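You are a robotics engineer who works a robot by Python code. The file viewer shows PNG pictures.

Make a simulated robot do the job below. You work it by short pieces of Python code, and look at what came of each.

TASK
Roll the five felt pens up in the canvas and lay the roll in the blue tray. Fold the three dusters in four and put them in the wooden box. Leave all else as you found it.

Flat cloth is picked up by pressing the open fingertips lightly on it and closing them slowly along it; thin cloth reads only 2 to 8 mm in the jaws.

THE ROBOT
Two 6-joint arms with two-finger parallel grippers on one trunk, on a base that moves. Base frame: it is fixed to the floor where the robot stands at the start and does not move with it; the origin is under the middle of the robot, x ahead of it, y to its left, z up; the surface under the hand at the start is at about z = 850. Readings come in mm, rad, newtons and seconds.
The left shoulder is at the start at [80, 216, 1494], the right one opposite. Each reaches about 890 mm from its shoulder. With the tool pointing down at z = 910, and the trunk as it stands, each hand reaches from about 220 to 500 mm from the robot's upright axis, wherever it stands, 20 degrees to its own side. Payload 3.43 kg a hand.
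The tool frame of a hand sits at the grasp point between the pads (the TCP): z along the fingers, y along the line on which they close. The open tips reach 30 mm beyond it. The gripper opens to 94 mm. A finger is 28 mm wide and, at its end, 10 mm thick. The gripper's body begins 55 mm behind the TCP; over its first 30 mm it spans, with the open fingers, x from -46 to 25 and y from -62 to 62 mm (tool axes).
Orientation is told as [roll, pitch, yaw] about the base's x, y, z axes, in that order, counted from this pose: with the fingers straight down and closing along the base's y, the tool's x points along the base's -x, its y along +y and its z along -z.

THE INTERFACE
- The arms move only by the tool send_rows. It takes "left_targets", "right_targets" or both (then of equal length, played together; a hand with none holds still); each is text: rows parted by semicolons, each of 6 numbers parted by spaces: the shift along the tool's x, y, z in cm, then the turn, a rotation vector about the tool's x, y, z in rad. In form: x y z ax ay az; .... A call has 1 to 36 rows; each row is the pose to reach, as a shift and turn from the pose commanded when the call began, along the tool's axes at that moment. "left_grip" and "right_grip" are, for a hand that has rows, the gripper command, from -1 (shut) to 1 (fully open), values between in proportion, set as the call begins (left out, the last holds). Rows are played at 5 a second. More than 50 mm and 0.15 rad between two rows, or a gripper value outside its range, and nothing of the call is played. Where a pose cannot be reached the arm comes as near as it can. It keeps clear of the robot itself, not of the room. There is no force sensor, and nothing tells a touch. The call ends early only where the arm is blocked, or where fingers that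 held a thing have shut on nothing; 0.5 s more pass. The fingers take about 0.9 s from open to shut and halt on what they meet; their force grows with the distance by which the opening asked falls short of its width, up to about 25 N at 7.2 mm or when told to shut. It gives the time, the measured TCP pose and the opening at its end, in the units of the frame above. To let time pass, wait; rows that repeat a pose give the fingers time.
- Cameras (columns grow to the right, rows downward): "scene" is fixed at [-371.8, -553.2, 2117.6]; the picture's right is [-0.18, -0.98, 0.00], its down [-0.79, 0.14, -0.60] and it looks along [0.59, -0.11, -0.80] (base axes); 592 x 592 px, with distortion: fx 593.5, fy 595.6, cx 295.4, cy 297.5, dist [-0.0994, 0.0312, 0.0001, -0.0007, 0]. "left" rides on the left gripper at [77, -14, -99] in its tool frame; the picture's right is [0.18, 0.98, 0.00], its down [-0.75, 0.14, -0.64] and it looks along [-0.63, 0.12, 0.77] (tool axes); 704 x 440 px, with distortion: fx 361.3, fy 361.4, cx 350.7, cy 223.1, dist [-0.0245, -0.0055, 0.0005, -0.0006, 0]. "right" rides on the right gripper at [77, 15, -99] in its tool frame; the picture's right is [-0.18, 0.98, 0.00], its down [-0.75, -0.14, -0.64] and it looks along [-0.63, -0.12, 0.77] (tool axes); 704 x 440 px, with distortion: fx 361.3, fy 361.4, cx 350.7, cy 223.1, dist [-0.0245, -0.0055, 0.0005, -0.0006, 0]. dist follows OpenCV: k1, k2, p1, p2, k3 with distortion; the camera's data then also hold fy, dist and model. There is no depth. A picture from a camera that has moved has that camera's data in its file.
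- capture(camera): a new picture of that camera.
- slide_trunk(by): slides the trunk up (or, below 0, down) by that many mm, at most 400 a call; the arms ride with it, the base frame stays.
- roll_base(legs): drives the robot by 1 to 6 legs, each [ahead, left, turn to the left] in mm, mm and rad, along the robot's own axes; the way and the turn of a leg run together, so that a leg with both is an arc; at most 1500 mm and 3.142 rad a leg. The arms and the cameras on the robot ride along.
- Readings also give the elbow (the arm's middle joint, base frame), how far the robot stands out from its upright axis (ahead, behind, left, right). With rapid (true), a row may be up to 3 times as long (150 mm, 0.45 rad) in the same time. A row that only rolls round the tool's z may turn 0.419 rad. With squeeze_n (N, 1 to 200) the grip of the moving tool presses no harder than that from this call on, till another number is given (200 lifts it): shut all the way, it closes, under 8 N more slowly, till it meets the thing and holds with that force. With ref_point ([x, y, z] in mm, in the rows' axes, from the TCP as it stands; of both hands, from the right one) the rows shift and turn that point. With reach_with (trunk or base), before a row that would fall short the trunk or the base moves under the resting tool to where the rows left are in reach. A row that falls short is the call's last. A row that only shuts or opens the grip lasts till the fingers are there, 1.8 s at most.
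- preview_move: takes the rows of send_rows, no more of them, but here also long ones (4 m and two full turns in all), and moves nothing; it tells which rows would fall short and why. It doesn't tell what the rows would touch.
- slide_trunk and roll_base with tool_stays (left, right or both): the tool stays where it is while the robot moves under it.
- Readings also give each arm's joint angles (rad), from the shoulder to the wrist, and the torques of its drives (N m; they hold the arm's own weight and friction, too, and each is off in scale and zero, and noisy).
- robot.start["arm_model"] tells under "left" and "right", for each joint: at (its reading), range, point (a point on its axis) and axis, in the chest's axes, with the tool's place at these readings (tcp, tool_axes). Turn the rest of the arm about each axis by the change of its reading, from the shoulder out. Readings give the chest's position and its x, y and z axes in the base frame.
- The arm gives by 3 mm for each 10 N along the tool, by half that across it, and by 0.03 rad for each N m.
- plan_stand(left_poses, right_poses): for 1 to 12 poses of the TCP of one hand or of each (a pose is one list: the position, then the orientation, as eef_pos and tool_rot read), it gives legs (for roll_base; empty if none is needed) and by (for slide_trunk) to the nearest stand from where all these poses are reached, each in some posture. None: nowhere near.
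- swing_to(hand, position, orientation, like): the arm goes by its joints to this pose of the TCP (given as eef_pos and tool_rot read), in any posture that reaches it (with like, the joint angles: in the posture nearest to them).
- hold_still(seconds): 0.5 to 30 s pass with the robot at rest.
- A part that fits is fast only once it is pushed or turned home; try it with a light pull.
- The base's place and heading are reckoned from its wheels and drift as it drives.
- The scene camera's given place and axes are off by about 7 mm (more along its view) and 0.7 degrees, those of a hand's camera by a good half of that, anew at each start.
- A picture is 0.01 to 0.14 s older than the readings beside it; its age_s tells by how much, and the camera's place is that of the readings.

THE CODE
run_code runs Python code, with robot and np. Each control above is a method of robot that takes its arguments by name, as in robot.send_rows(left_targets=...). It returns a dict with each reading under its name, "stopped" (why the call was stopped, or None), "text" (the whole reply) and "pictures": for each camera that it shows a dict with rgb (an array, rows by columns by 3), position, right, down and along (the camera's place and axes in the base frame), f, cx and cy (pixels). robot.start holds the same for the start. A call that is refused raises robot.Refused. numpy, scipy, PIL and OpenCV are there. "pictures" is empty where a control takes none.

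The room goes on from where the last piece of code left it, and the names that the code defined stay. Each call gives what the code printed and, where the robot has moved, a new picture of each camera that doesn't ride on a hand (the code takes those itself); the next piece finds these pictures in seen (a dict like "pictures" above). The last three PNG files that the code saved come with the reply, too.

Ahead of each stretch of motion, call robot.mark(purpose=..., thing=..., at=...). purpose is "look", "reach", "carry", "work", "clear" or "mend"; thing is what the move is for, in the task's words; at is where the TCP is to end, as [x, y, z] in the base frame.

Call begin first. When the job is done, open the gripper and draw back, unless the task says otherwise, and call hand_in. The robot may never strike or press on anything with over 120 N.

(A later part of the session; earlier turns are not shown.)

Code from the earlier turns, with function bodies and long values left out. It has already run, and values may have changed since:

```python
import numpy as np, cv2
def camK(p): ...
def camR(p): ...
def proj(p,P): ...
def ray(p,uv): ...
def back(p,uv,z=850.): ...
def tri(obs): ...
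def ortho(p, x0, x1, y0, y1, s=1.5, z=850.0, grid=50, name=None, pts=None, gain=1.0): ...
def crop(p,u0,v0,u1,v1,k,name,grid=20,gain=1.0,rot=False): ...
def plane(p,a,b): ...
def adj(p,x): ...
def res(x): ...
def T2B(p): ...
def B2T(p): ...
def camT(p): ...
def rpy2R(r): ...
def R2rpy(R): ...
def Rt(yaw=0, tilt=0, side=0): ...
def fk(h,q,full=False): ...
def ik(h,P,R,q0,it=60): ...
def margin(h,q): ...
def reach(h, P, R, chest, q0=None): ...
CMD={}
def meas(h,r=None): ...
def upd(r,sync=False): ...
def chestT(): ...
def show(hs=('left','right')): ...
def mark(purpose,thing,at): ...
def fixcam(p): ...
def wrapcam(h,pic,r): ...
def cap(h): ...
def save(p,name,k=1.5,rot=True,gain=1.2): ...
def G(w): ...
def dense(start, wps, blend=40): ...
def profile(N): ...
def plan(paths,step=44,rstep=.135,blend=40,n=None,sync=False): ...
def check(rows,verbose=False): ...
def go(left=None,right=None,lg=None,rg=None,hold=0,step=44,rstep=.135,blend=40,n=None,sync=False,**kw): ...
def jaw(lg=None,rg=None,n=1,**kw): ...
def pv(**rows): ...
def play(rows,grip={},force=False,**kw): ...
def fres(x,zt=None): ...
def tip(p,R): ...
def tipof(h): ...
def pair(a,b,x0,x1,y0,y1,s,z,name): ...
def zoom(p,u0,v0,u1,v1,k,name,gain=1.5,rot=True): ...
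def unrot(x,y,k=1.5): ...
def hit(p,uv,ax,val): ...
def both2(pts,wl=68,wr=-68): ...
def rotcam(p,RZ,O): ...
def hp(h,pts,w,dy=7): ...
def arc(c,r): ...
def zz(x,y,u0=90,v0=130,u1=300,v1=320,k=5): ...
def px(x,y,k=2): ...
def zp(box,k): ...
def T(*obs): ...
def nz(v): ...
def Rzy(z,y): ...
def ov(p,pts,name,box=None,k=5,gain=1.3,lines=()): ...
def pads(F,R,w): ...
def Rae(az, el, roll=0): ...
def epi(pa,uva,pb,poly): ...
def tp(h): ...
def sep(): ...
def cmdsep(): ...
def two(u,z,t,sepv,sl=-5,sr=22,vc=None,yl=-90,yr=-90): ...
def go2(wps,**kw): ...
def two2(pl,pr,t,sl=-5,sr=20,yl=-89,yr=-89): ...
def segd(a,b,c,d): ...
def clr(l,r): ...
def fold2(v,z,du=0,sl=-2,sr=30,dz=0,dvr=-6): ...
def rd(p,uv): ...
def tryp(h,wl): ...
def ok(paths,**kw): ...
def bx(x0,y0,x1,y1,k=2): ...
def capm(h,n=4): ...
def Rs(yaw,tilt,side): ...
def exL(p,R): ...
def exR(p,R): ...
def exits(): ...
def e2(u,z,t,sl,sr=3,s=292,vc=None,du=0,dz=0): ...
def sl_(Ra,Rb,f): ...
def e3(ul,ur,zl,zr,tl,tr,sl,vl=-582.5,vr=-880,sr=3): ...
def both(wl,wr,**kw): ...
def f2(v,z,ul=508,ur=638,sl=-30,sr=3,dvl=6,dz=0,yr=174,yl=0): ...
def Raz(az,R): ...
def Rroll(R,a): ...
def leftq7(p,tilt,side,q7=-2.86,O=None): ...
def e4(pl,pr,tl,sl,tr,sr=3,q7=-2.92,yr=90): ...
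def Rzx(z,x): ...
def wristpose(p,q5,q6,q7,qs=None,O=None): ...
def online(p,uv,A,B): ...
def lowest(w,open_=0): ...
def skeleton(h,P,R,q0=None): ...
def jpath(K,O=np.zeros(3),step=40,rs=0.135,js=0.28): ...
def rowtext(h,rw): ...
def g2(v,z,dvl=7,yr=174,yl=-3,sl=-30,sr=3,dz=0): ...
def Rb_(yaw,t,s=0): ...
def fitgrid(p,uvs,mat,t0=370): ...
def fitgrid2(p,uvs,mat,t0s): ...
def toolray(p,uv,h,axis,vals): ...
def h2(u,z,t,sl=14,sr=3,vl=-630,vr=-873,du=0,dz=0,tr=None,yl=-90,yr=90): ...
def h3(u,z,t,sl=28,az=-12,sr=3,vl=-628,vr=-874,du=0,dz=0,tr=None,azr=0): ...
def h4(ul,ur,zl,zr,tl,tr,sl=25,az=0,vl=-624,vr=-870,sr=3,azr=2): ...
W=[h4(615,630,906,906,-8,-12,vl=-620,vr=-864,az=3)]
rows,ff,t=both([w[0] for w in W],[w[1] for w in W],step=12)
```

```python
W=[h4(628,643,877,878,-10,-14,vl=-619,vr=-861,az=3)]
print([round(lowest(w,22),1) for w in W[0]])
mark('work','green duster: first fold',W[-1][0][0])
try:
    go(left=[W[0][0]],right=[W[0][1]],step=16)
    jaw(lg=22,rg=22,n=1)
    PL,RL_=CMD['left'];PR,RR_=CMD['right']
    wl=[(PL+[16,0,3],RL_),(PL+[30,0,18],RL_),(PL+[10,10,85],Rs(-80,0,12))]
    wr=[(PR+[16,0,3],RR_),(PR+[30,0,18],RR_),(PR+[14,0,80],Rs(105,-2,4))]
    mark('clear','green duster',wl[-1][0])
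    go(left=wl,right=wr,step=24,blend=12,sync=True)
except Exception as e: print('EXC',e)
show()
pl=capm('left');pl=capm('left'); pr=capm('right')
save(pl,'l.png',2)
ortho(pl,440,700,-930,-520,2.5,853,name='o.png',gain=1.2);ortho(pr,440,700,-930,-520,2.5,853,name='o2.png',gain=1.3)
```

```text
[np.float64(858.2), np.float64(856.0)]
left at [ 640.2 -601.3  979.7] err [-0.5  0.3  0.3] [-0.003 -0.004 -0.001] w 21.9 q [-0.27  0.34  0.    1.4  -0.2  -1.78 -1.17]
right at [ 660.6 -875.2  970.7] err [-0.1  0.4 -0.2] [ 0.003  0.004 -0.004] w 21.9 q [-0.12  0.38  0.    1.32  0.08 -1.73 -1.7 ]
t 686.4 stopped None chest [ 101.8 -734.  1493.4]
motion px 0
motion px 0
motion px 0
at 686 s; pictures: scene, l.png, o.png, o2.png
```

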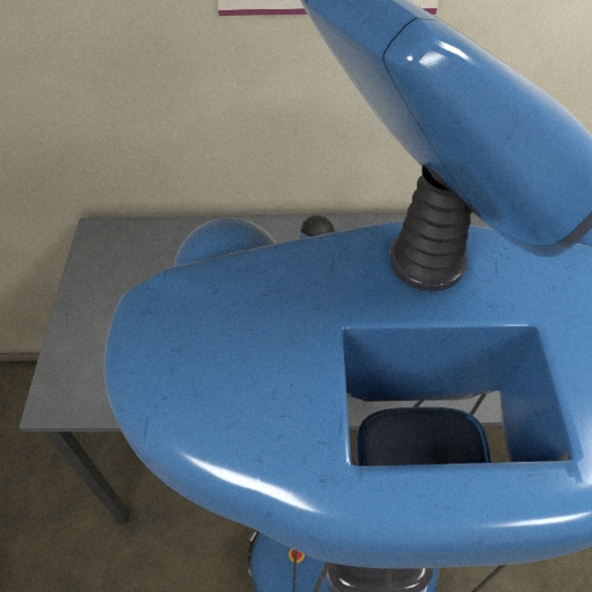

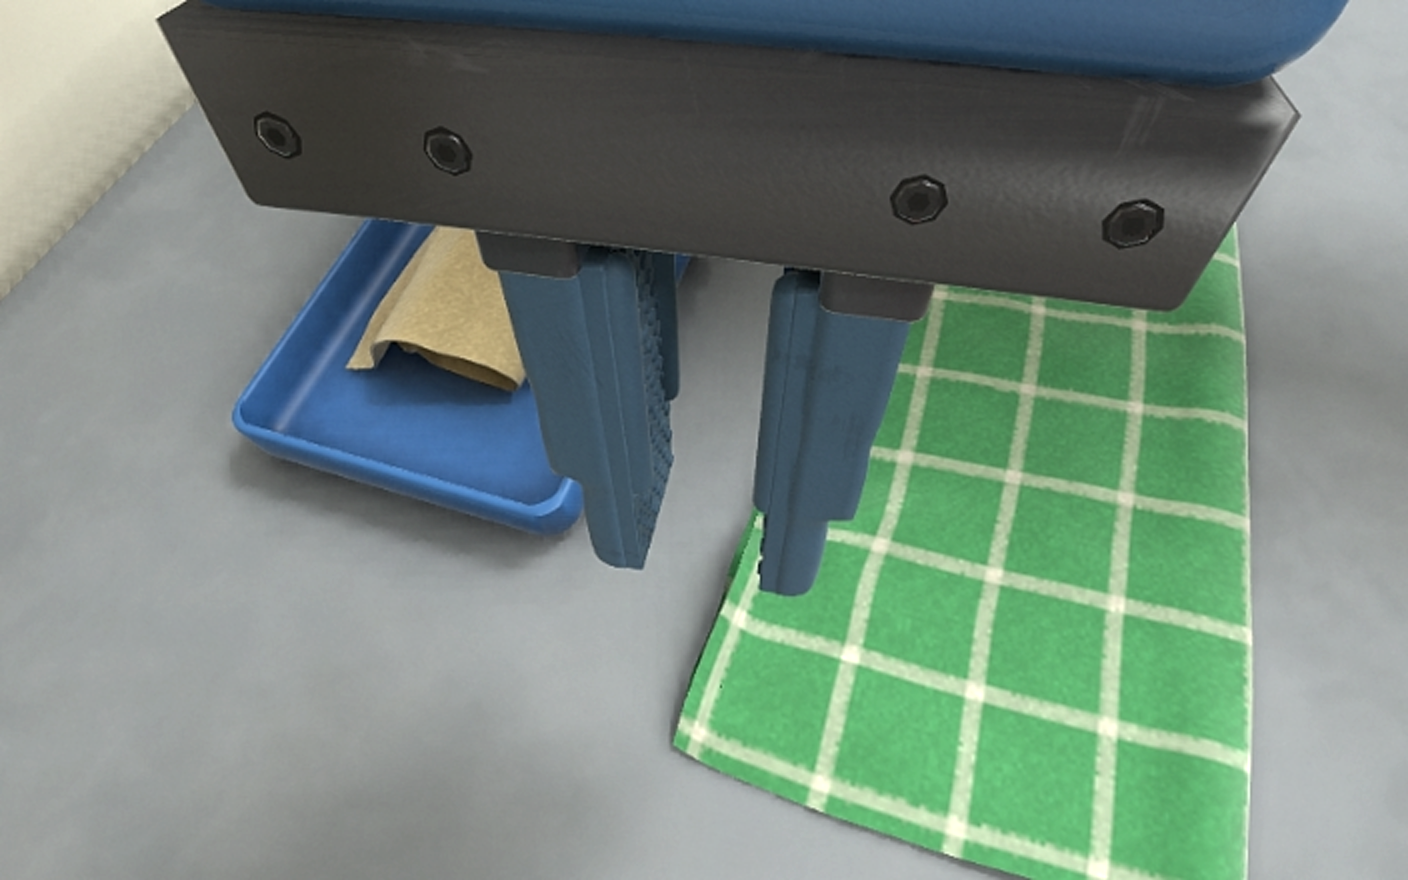

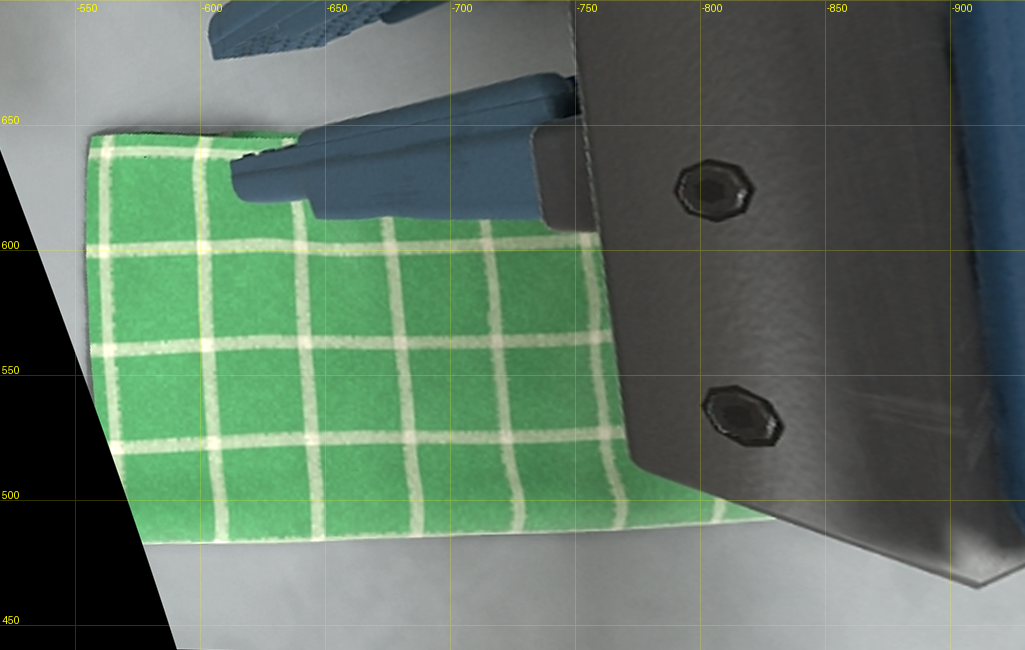

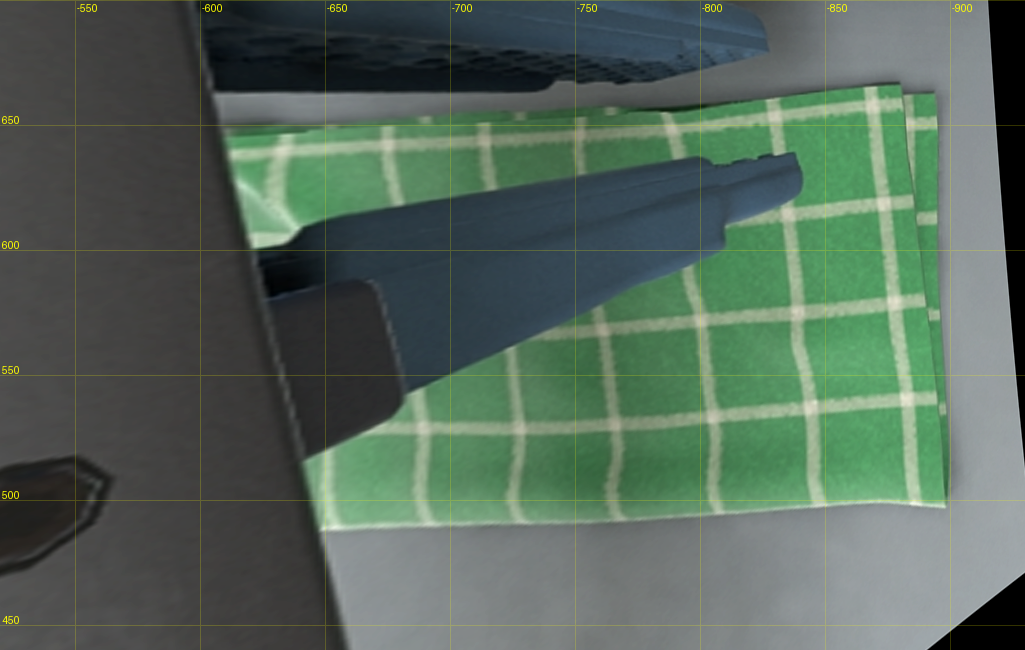

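```python
wl=[tip([580,-740,945],Rt(-40,2,4)),tip([522,-866,900],Rt(2,0,0))]
wr=[tip([662,-915,938],Rt(135,0,14)),tip([660,-940,935],Rt(160,0,20))]
rows,ff,t=both(wl,wr,step=40); print(len(rows['left']),ff,t)
if check(rows,True) and 'every row' in t and min(ff)>112:
    mark('reach','green duster: spine corner',wl[-1][0])
    try: play(rows,{'left':46,'right':44})
    except Exception as e: print('EXC',e)
    show()
    pl=capm('left');pl=capm('left'); pr=capm('right')
    ortho(pl,470,690,-930,-790,4,853,name='o.png',gain=1.3);ortho(pr,470,690,-930,-790,4,853,name='o2.png',gain=1.4)
```

```text
15 [240, 227, 214, 200, 195, 202, 207, 209, 208, 205, 189, 171, 155, 142, 135] every row is in reach
left 15 rows; margin 0.21 jump 0.18 end [-0.8   0.38  0.    1.19 -0.   -1.57  0.83]
right 15 rows; margin 0.1 jump 0.16 end [ 0.15  0.36  0.    1.29  0.35 -1.69 -2.91]
left at [ 521.8 -866.3  929.8] err [-0.2 -0.3 -0.2] [-0.002 -0.002  0.003] w 46.0 q [-0.8   0.38  0.    1.19  0.   -1.57  0.83]
right at [ 660.1 -950.1  962.8] err [ 0.1  0.1 -0.4] [-0.001  0.003  0.   ] w 43.9 q [ 0.15  0.36  0.    1.28  0.35 -1.7  -2.9 ]
t 689.8 stopped None chest [ 101.8 -734.2 1493.4]
motion px 0
motion px 90753
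motion px 0
at 690 s; pictures: scene, o.png, o2.png
```

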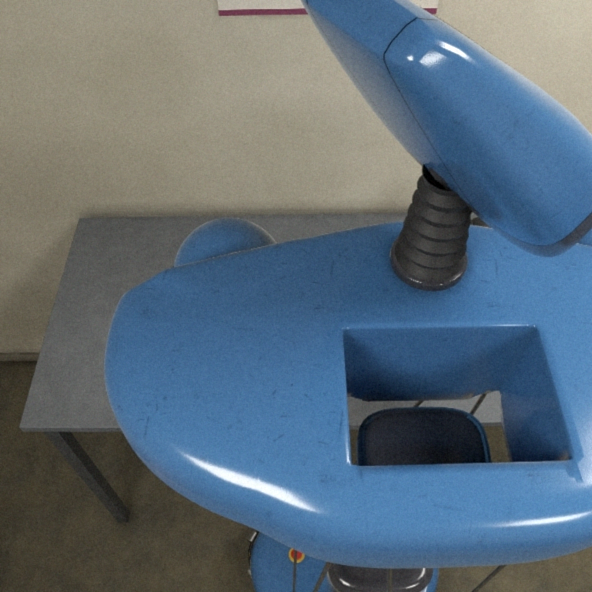

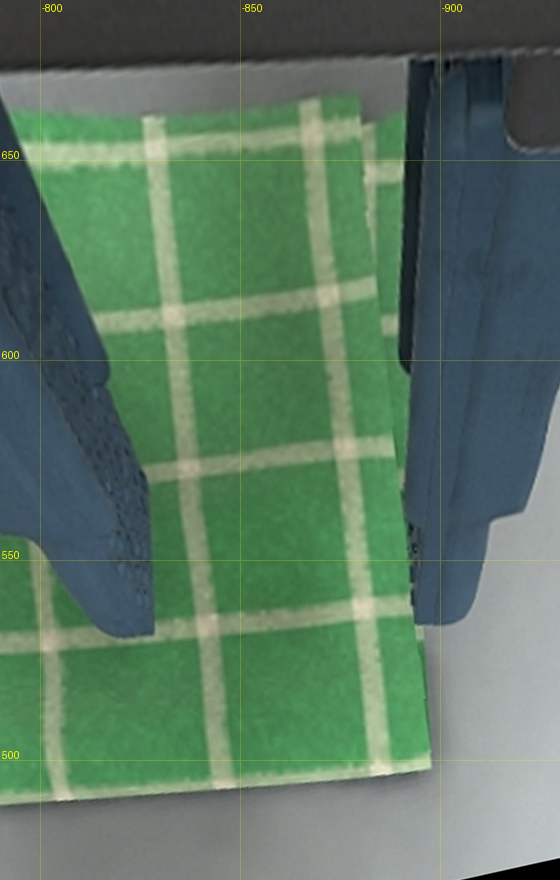

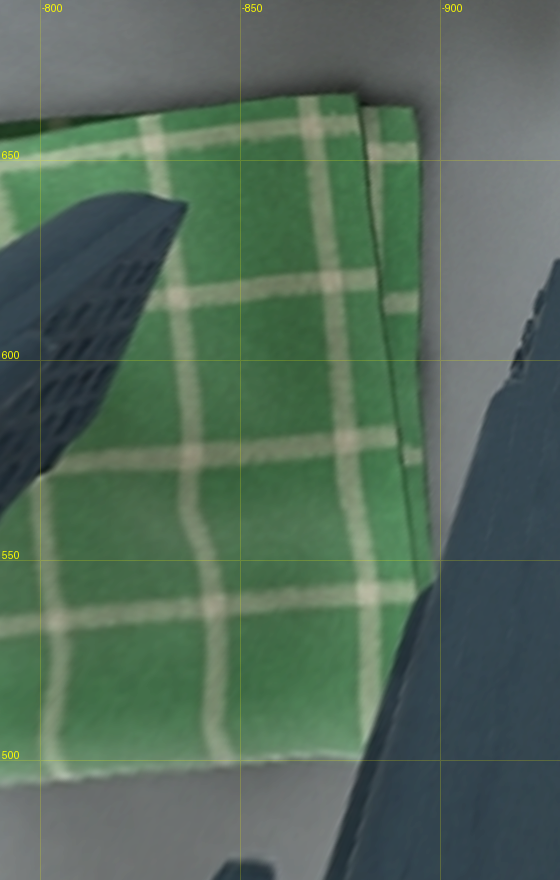

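```python
show()
pl=capm('left',3); pr=capm('right',3)
save(pl,'l.png',2); save(pr,'r.png',2)
print(tp('left'),tp('right'))
```

```text
left at [ 521.8 -866.3  929.8] err [-0.2 -0.3 -0.2] [-0.002 -0.002  0.003] w 46.0 q [-0.8   0.38  0.    1.19  0.   -1.57  0.83]
right at [ 660.1 -950.1  962.8] err [ 0.1  0.1 -0.4] [-0.001  0.003  0.   ] w 43.9 q [ 0.15  0.36  0.    1.28  0.35 -1.7  -2.9 ]
t 689.8 stopped None chest [ 101.8 -734.2 1493.4]
motion px 200
motion px 0
[ 522. -866.  900.] [ 660. -940.  935.]
at 690 s; pictures: l.png, r.png
```

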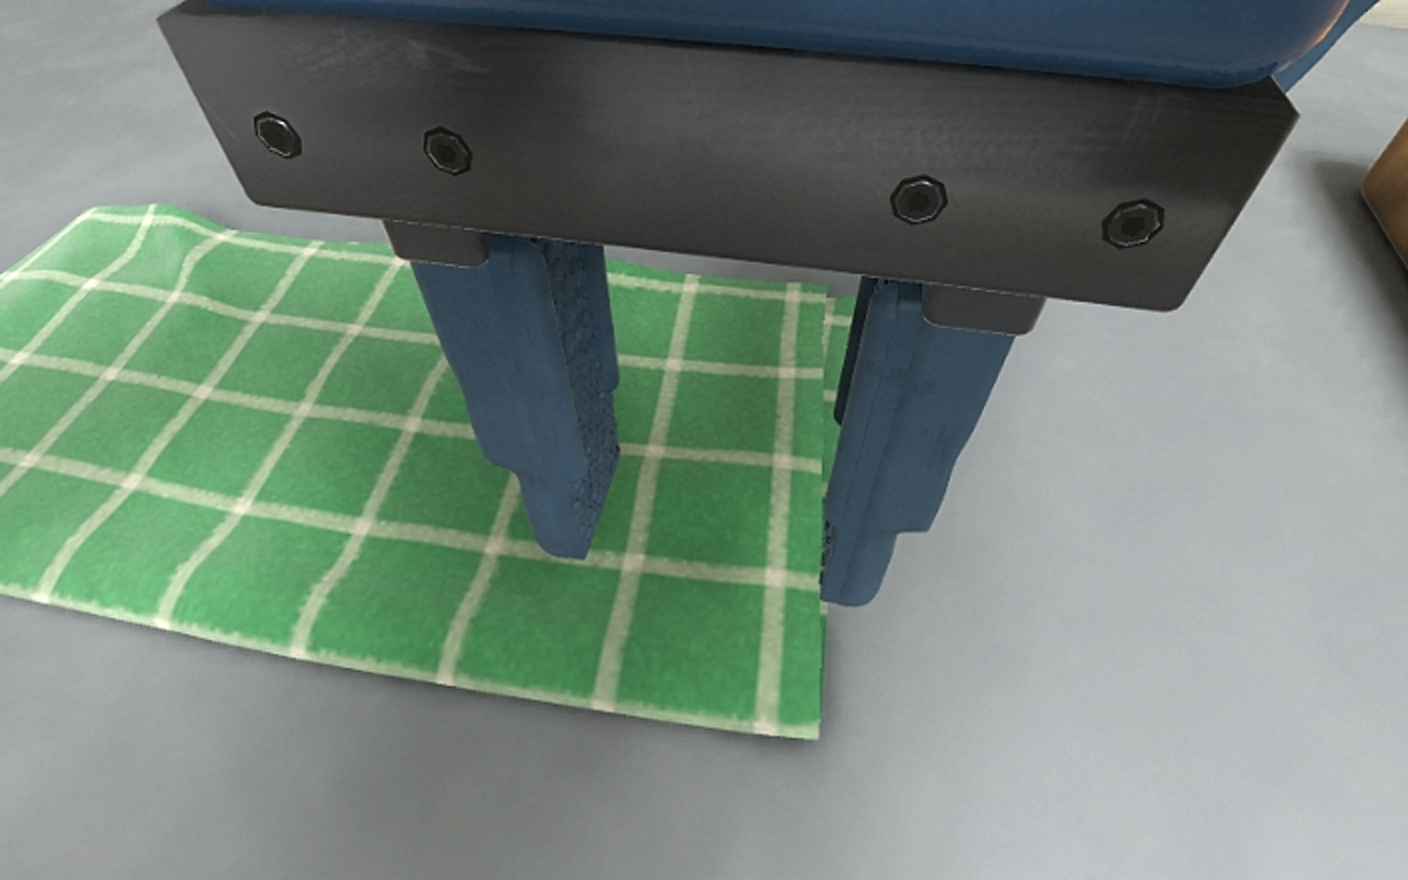

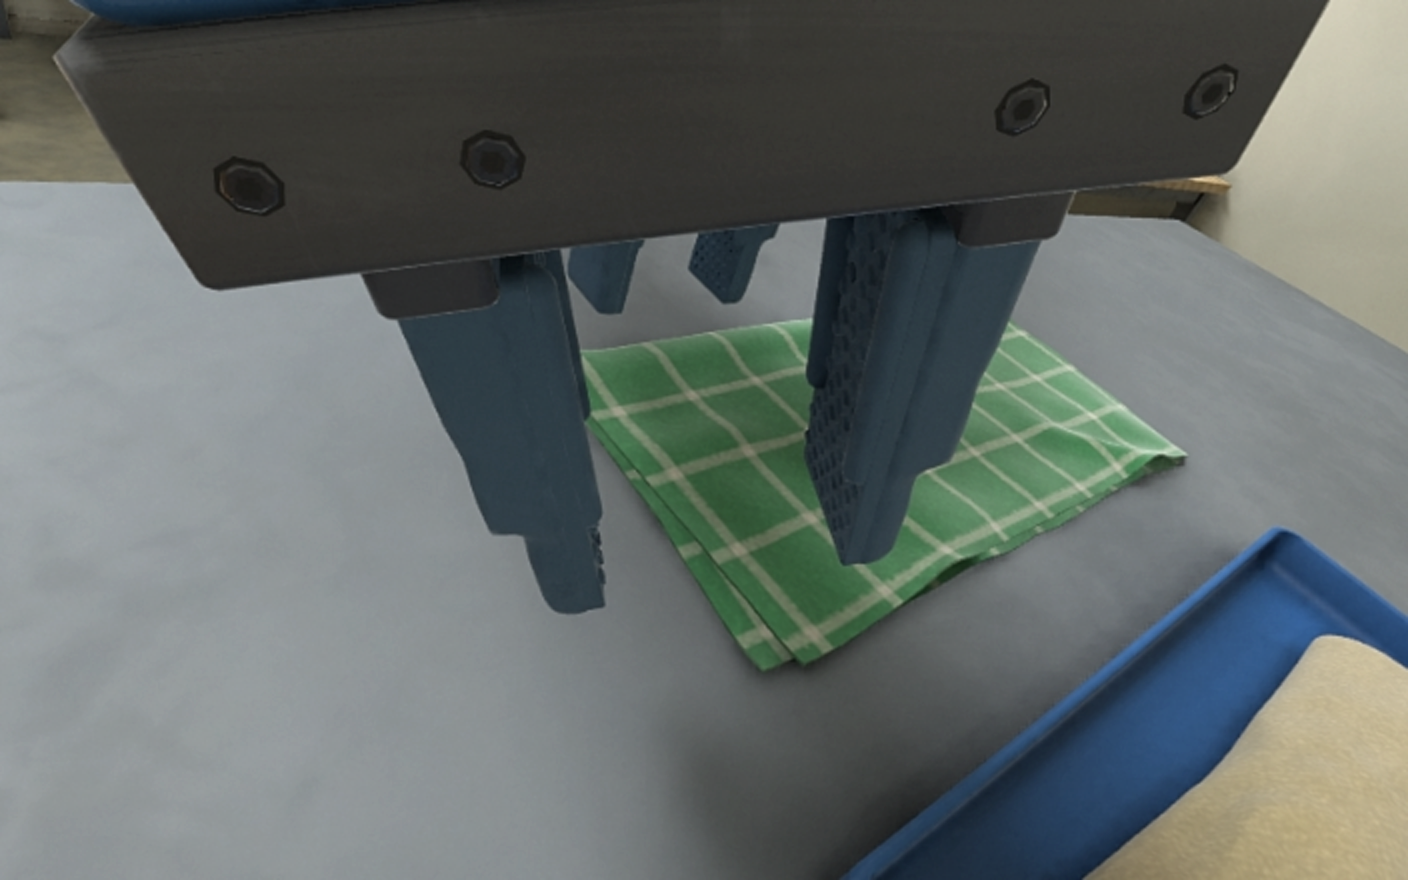

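```python
mark('reach','green duster',tip([521,-865,850.5],Rt(3,0,0))[0])
r=go(left=[tip([521,-865,862],Rt(3,0,0)),tip([521,-865,850.5],Rt(3,0,0))],step=20,blend=5)
r=jaw(lg=0,squeeze_n=7)
show(('left',))
pl=capm('left',2);pl=capm('left',3); pr=capm('right',3)
save(pl,'l.png',2); save(pr,'r.png',2)
```

```text
left at [ 521.9 -865.7  882.7] err [ 0.9 -0.7  2.2] [-0.007 -0.004 -0.001] w 2.7 q [-0.8   0.41  0.    1.    0.   -1.4   0.84]
t 694.3 stopped None chest [ 101.3 -733.7 1493.4]
motion px 7
motion px 0
motion px 0
at 694 s; pictures: scene, l.png, r.png
```

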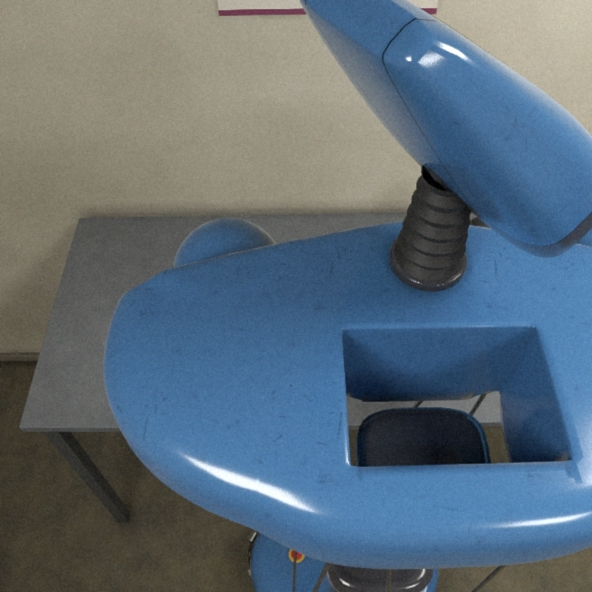

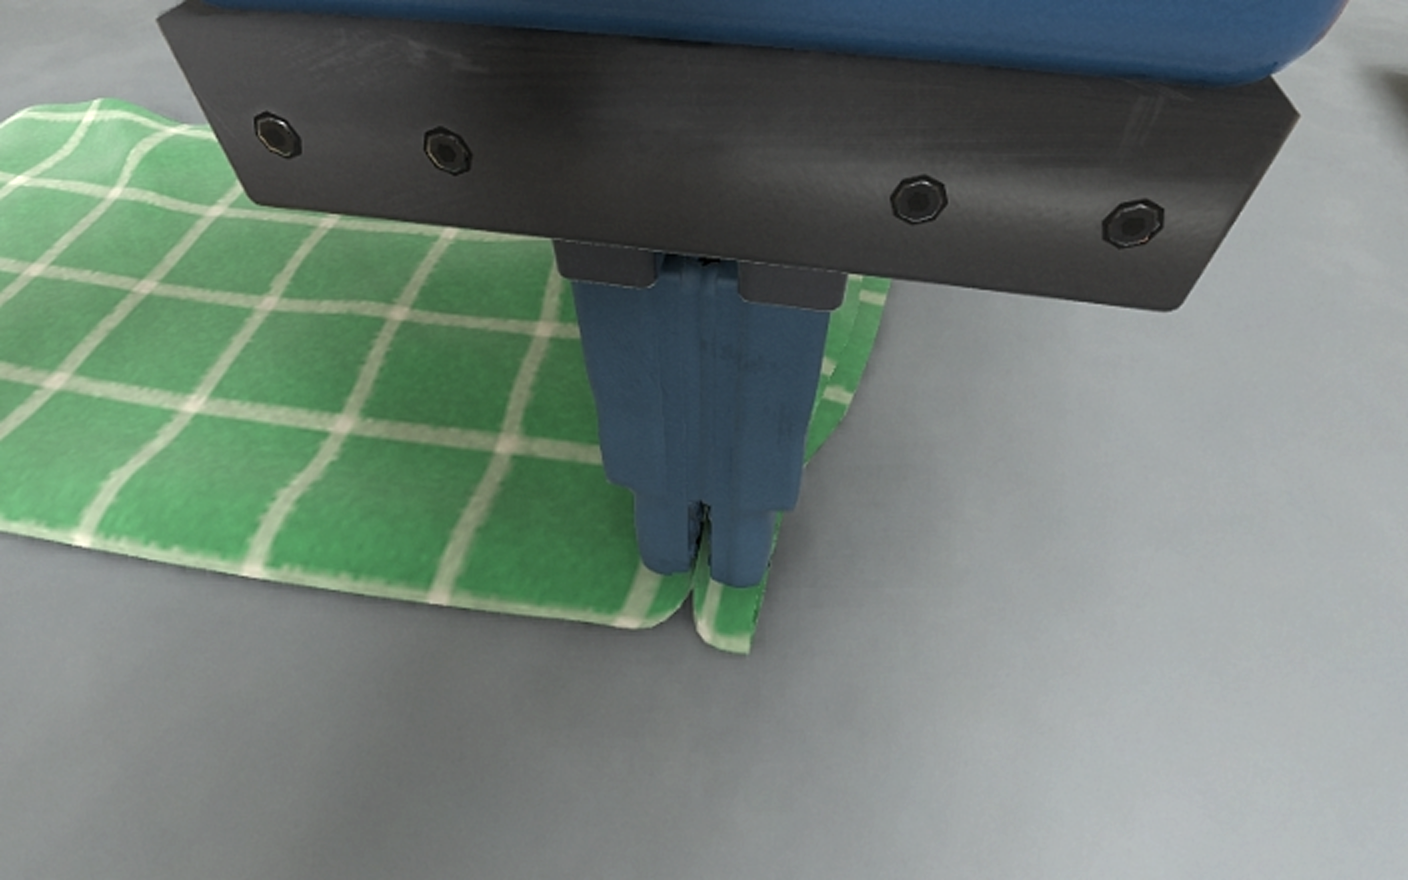

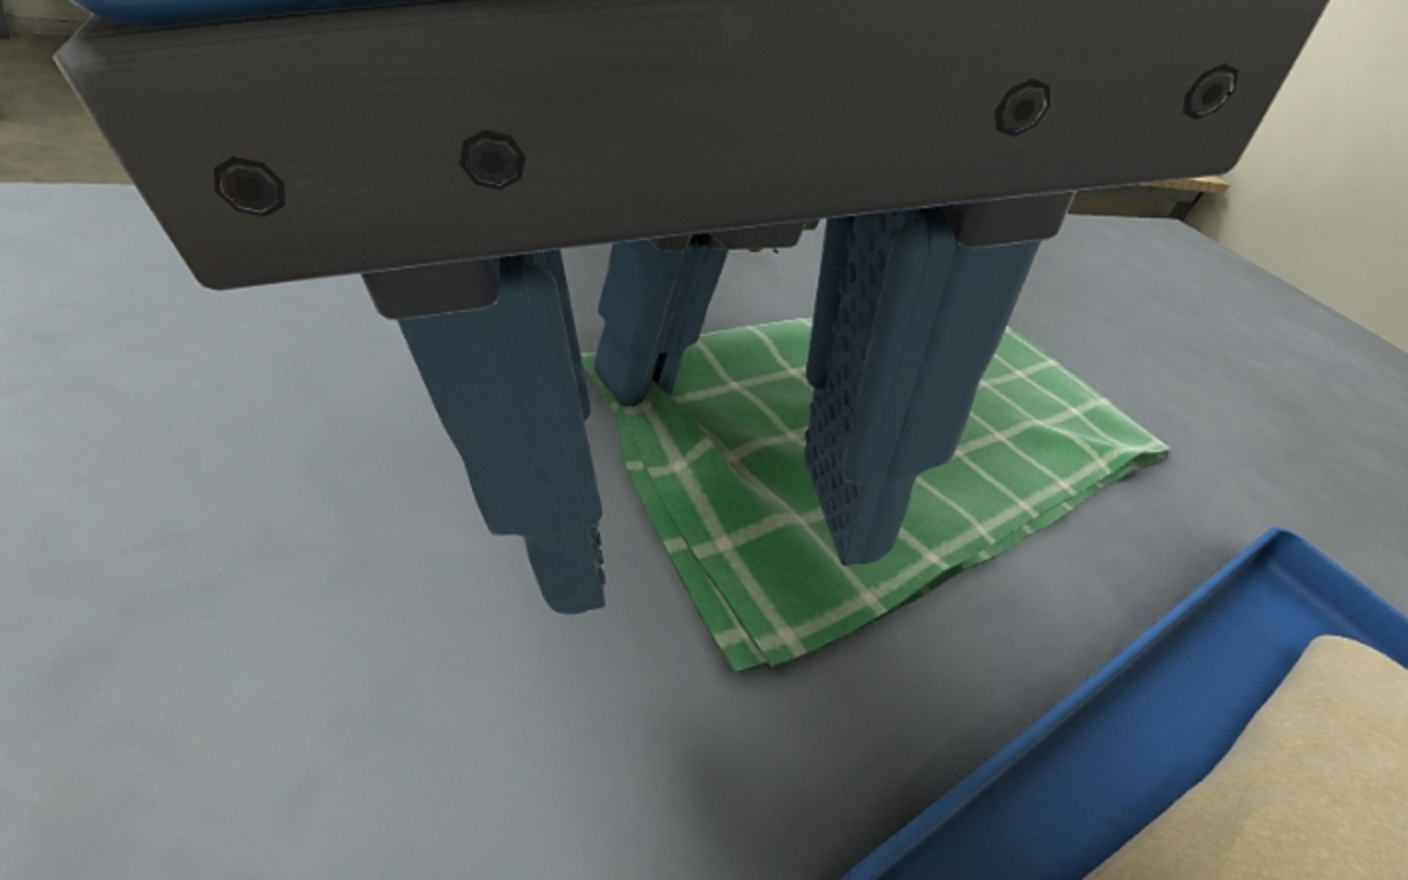

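```python
for nm,(x,y) in dict(botcorner=(736,671),topcorner=(775,666),botedge1=(668,548),topedge1=(690,552),botedge2=(625,460),farleft=(1169,452),farleftb=(1165,464),farmid=(940,578)).items():
    print(nm,np.round(back(pr,px(x,y),852),1))
for nm,(x,y) in dict(spinecorner=(749,652),sp1=(640,628),sp2=(440,603),sp3=(255,574),sp4=(85,545)).items():
    print(nm,np.round(back(pl,px(x,y),853),1))
ortho(pr,440,740,-960,-500,s=2.5,z=852,name='o.png',gain=1.5)
```

```text
botcorner [ 659.4 -899.7  852. ]
topcorner [ 662.8 -886.5  852. ]
botedge1 [ 610.3 -896.2  852. ]
topedge1 [ 614.4 -889.4  852. ]
botedge2 [ 567.1 -891.   852. ]
farleft [ 642.5 -564.3  852. ]
farleftb [ 648.5 -581.4  852. ]
farmid [ 657.5 -798.   852. ]
spinecorner [ 495.7 -879.2  853. ]
sp1 [ 495.4 -858.2  853. ]
sp2 [ 490.8 -819.   853. ]
sp3 [ 487.4 -779.9  853. ]
sp4 [ 484.2 -740.8  853. ]
at 694 s; pictures: o.png
```

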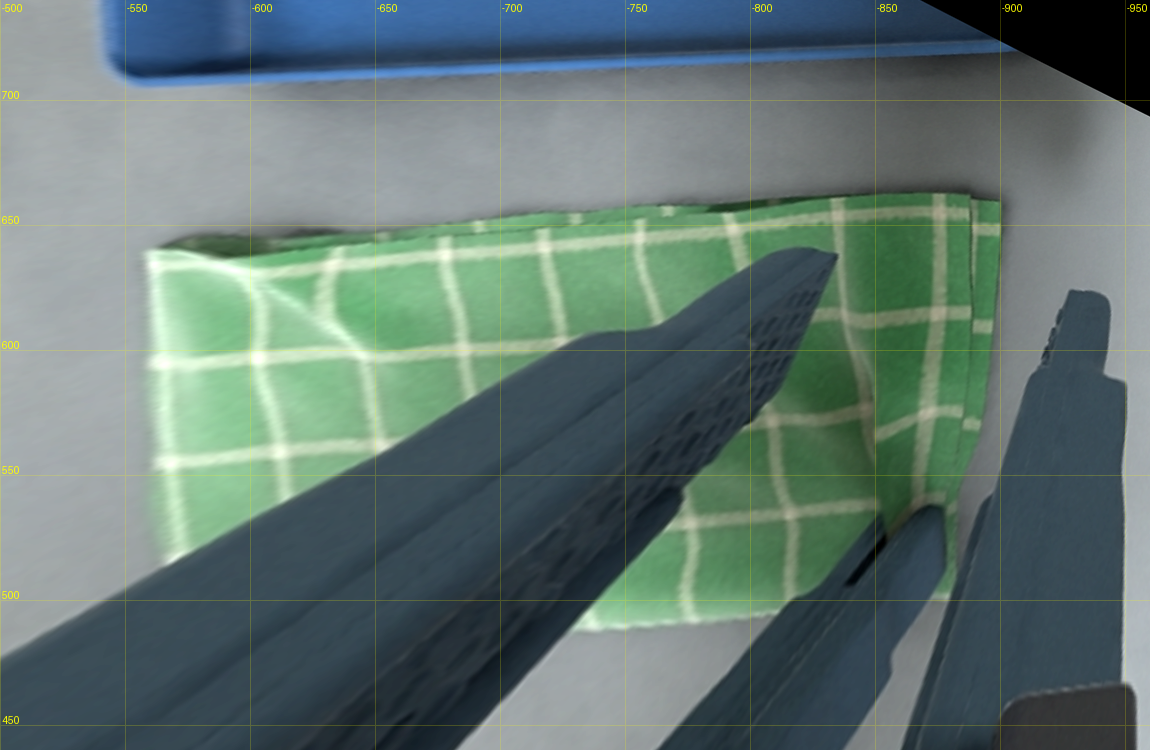

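```python
wl=[tip([521,-865,858],Rt(3,3,-14)),tip([521,-865,864],Rt(2,6,-30)),tip([521,-865,864],Rt(2,6,-30))]
wr=[tip([657,-925,925],Rt(164,0,16)),tip([650,-893,902],Rt(170,0,8)),tip([644,-871,882],Rt(174,0,2))]
rows,ff,txt=both(wl,wr,step=25)
print(ff,txt); check(rows,True)
print([round(lowest(w,3),1) for w in wl])
```

```text
[161, 175, 187, 196, 196, 177, 166] every row is in reach
left 7 rows; margin 0.64 jump 0.12 end [-0.63  0.12  0.    1.34  0.4  -1.08  0.54]
right 7 rows; margin 0.08 jump 0.06 end [-0.15  0.32  0.    1.22  0.03 -1.54 -2.89]
[np.float64(854.6), np.float64(857.1), np.float64(857.1)]
at 694 s; pictures: scene
```

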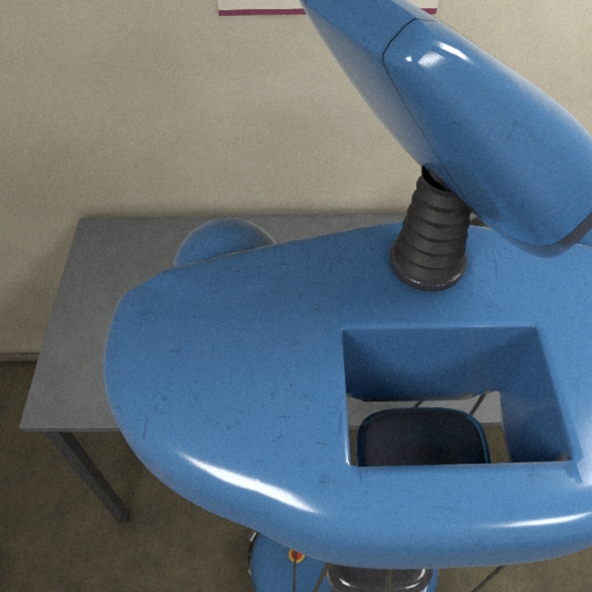

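```python
r=jaw(lg=0,squeeze_n=22); print(meas['left'] if isinstance(meas,dict) else '')
mark('reach','green duster',wr[-1][0])
rows,ff,txt=both(wl,wr,step=25)
r=play(rows,{})
show()
pl=capm('left',2);pl=capm('left',3); pr=capm('right',3)
save(pl,'l.png',2); save(pr,'r.png',2)
ortho(pr,540,700,-940,-780,s=6,z=852,grid=10,name='o.png',gain=1.5)
```

```text
left at [ 518.  -850.5  889.8] err [-0.  -0.5 -0. ] [ 0.001 -0.004 -0.001] w 2.3 q [-0.63  0.12  0.    1.34  0.4  -1.08  0.54]
right at [ 643.8 -871.6  912. ] err [-0.2  0.5  0. ] [0.004 0.006 0.002] w 43.9 q [-0.14  0.33  0.    1.22  0.04 -1.55 -2.89]
t 696.7 stopped None chest [ 101.9 -734.1 1493.4]
motion px 0
motion px 1
motion px 3820
at 697 s; pictures: scene, l.png, r.png, o.png
```

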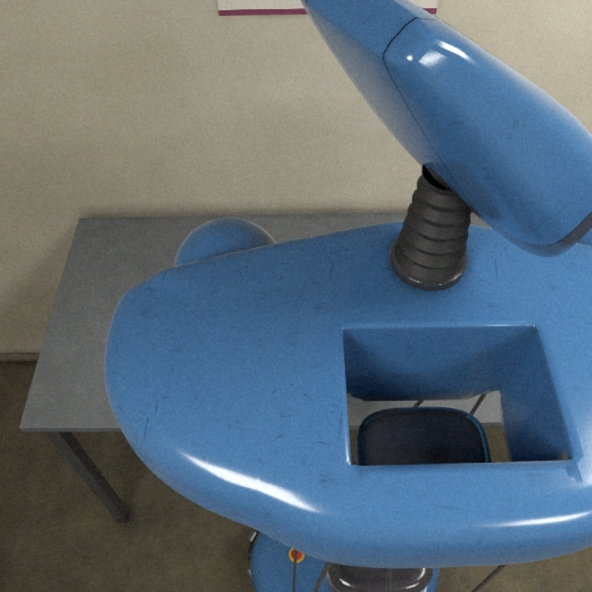

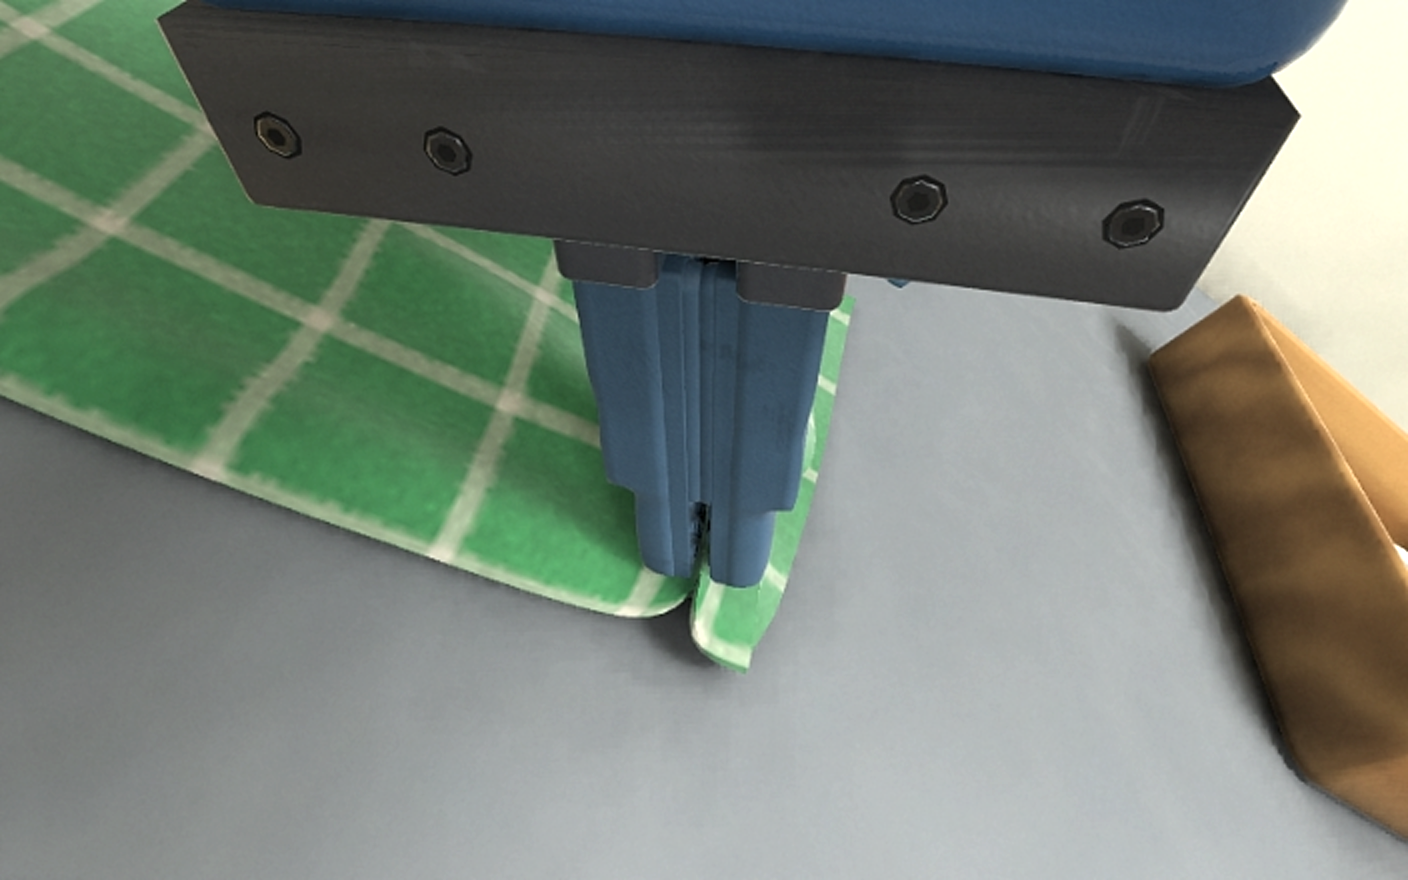

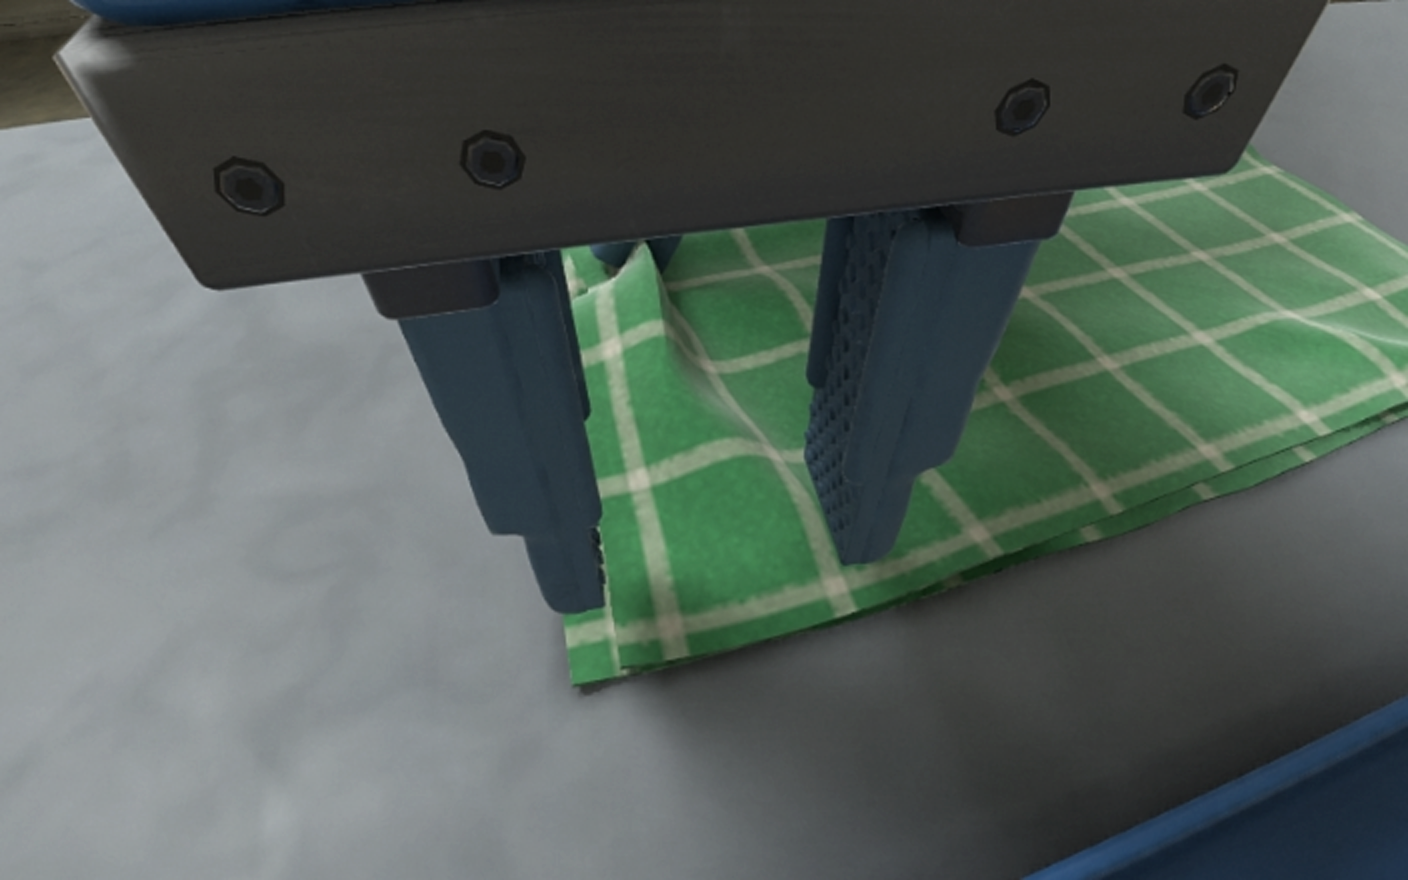

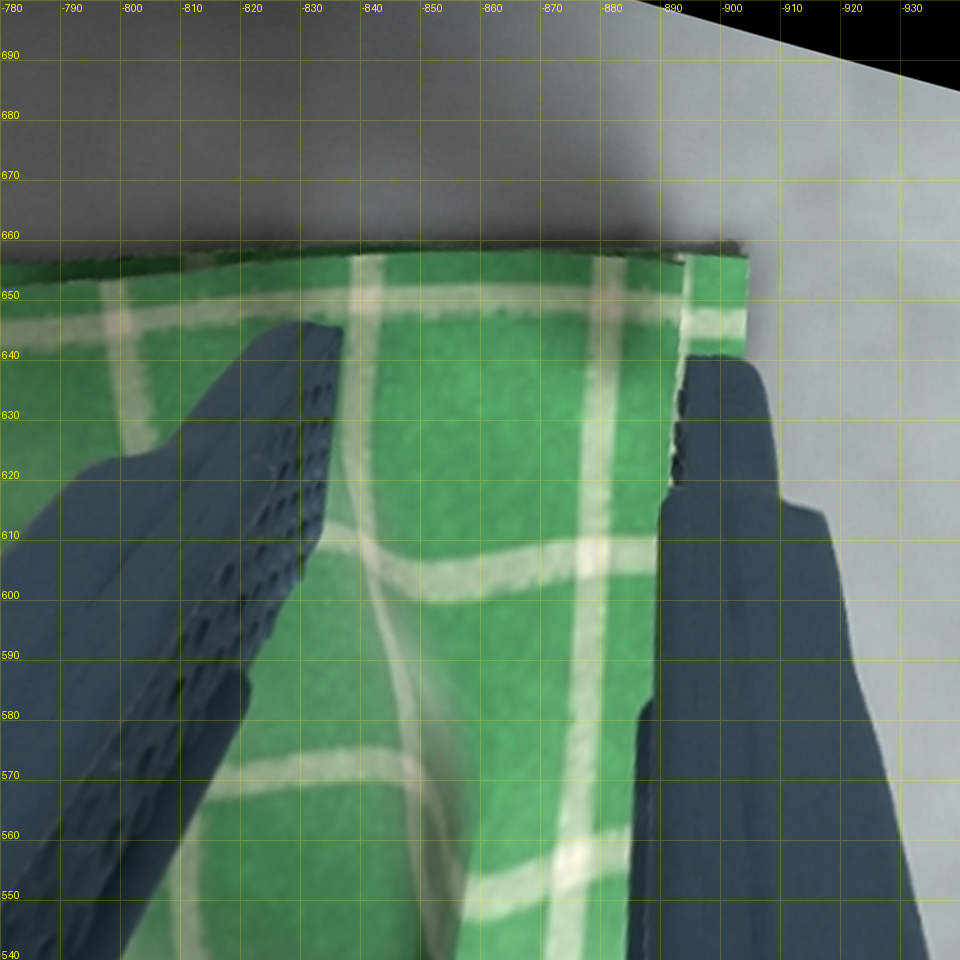

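```python
pr=capm('right',3)
ortho(pr,560,700,-940,-800,s=7,z=852,grid=10,name='o.png',gain=1.5)
save(pr,'r.png',2)
show()
```

```text
motion px 0
left at [ 518.  -850.5  889.8] err [-0.  -0.5 -0. ] [ 0.001 -0.004 -0.001] w 2.3 q [-0.63  0.12  0.    1.34  0.4  -1.08  0.54]
right at [ 643.8 -871.6  912. ] err [-0.2  0.5  0. ] [0.004 0.006 0.002] w 43.9 q [-0.14  0.33  0.    1.22  0.04 -1.55 -2.89]
t 696.7 stopped None chest [ 101.9 -734.1 1493.4]
at 697 s; pictures: o.png, r.png
```

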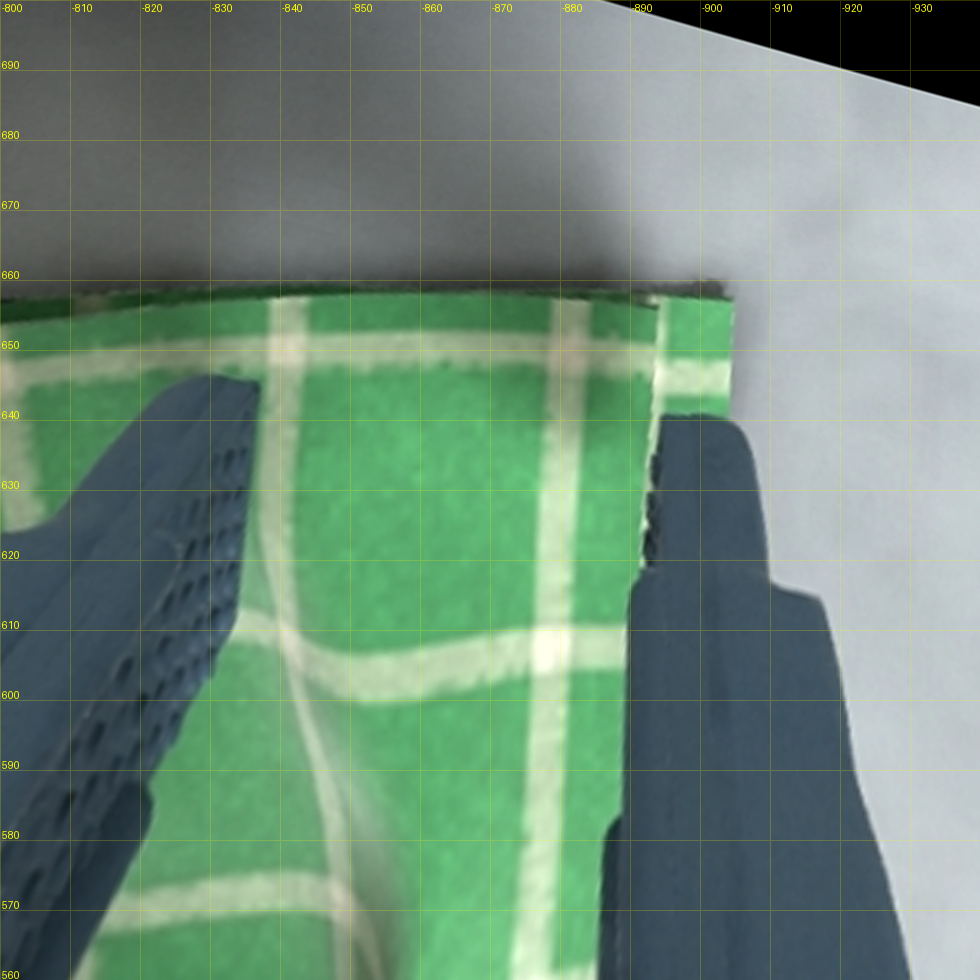

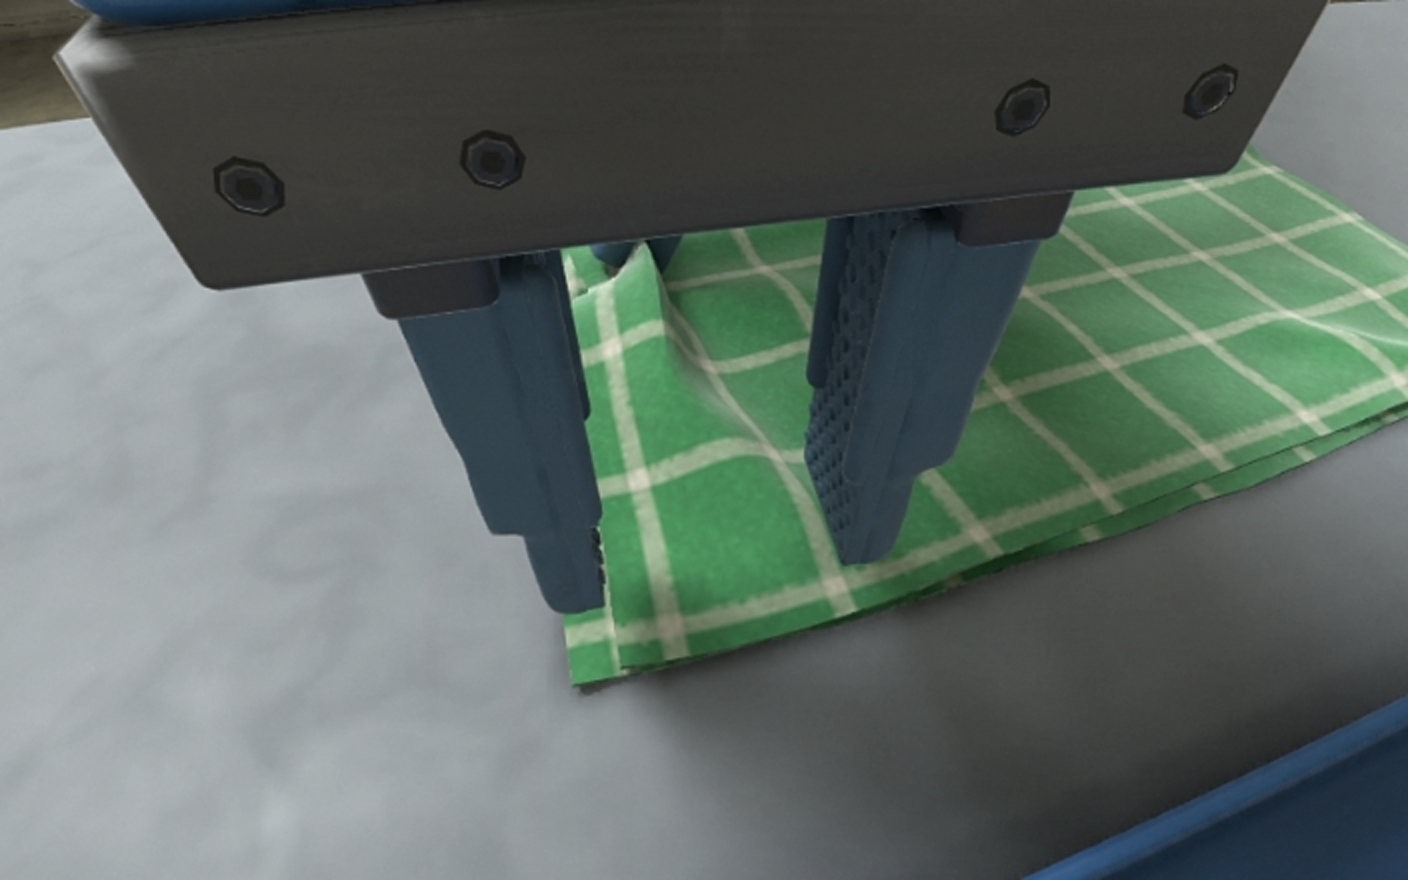

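```python
w=tip([641,-875,850.7],Rt(174.5,0,2))
mark('reach','green duster',w[0])
r=go(right=[tip([641.5,-875,862],Rt(174.5,0,2)),w],step=16,blend=5)
r=jaw(rg=0,squeeze_n=7)
show()
pr=capm('right',2); pr=capm('right',3); pl=capm('left',3)
save(pl,'l.png',2); save(pr,'r.png',2)
```

```text
left at [ 517.5 -850.3  890.1] err [-0.5 -0.3  0.3] [ 0.001 -0.004 -0.001] w 2.3 q [-0.63  0.12  0.    1.34  0.4  -1.08  0.54]
right at [ 640.7 -875.4  883.3] err [-0.3  0.7  2.6] [ 0.007 -0.001  0.003] w 11.2 q [-0.14  0.33  0.    1.12  0.04 -1.44 -2.92]
t 700.7 stopped None chest [ 100.9 -733.6 1493.4]
motion px 0
motion px 0
motion px 0
at 701 s; pictures: scene, l.png, r.png
```

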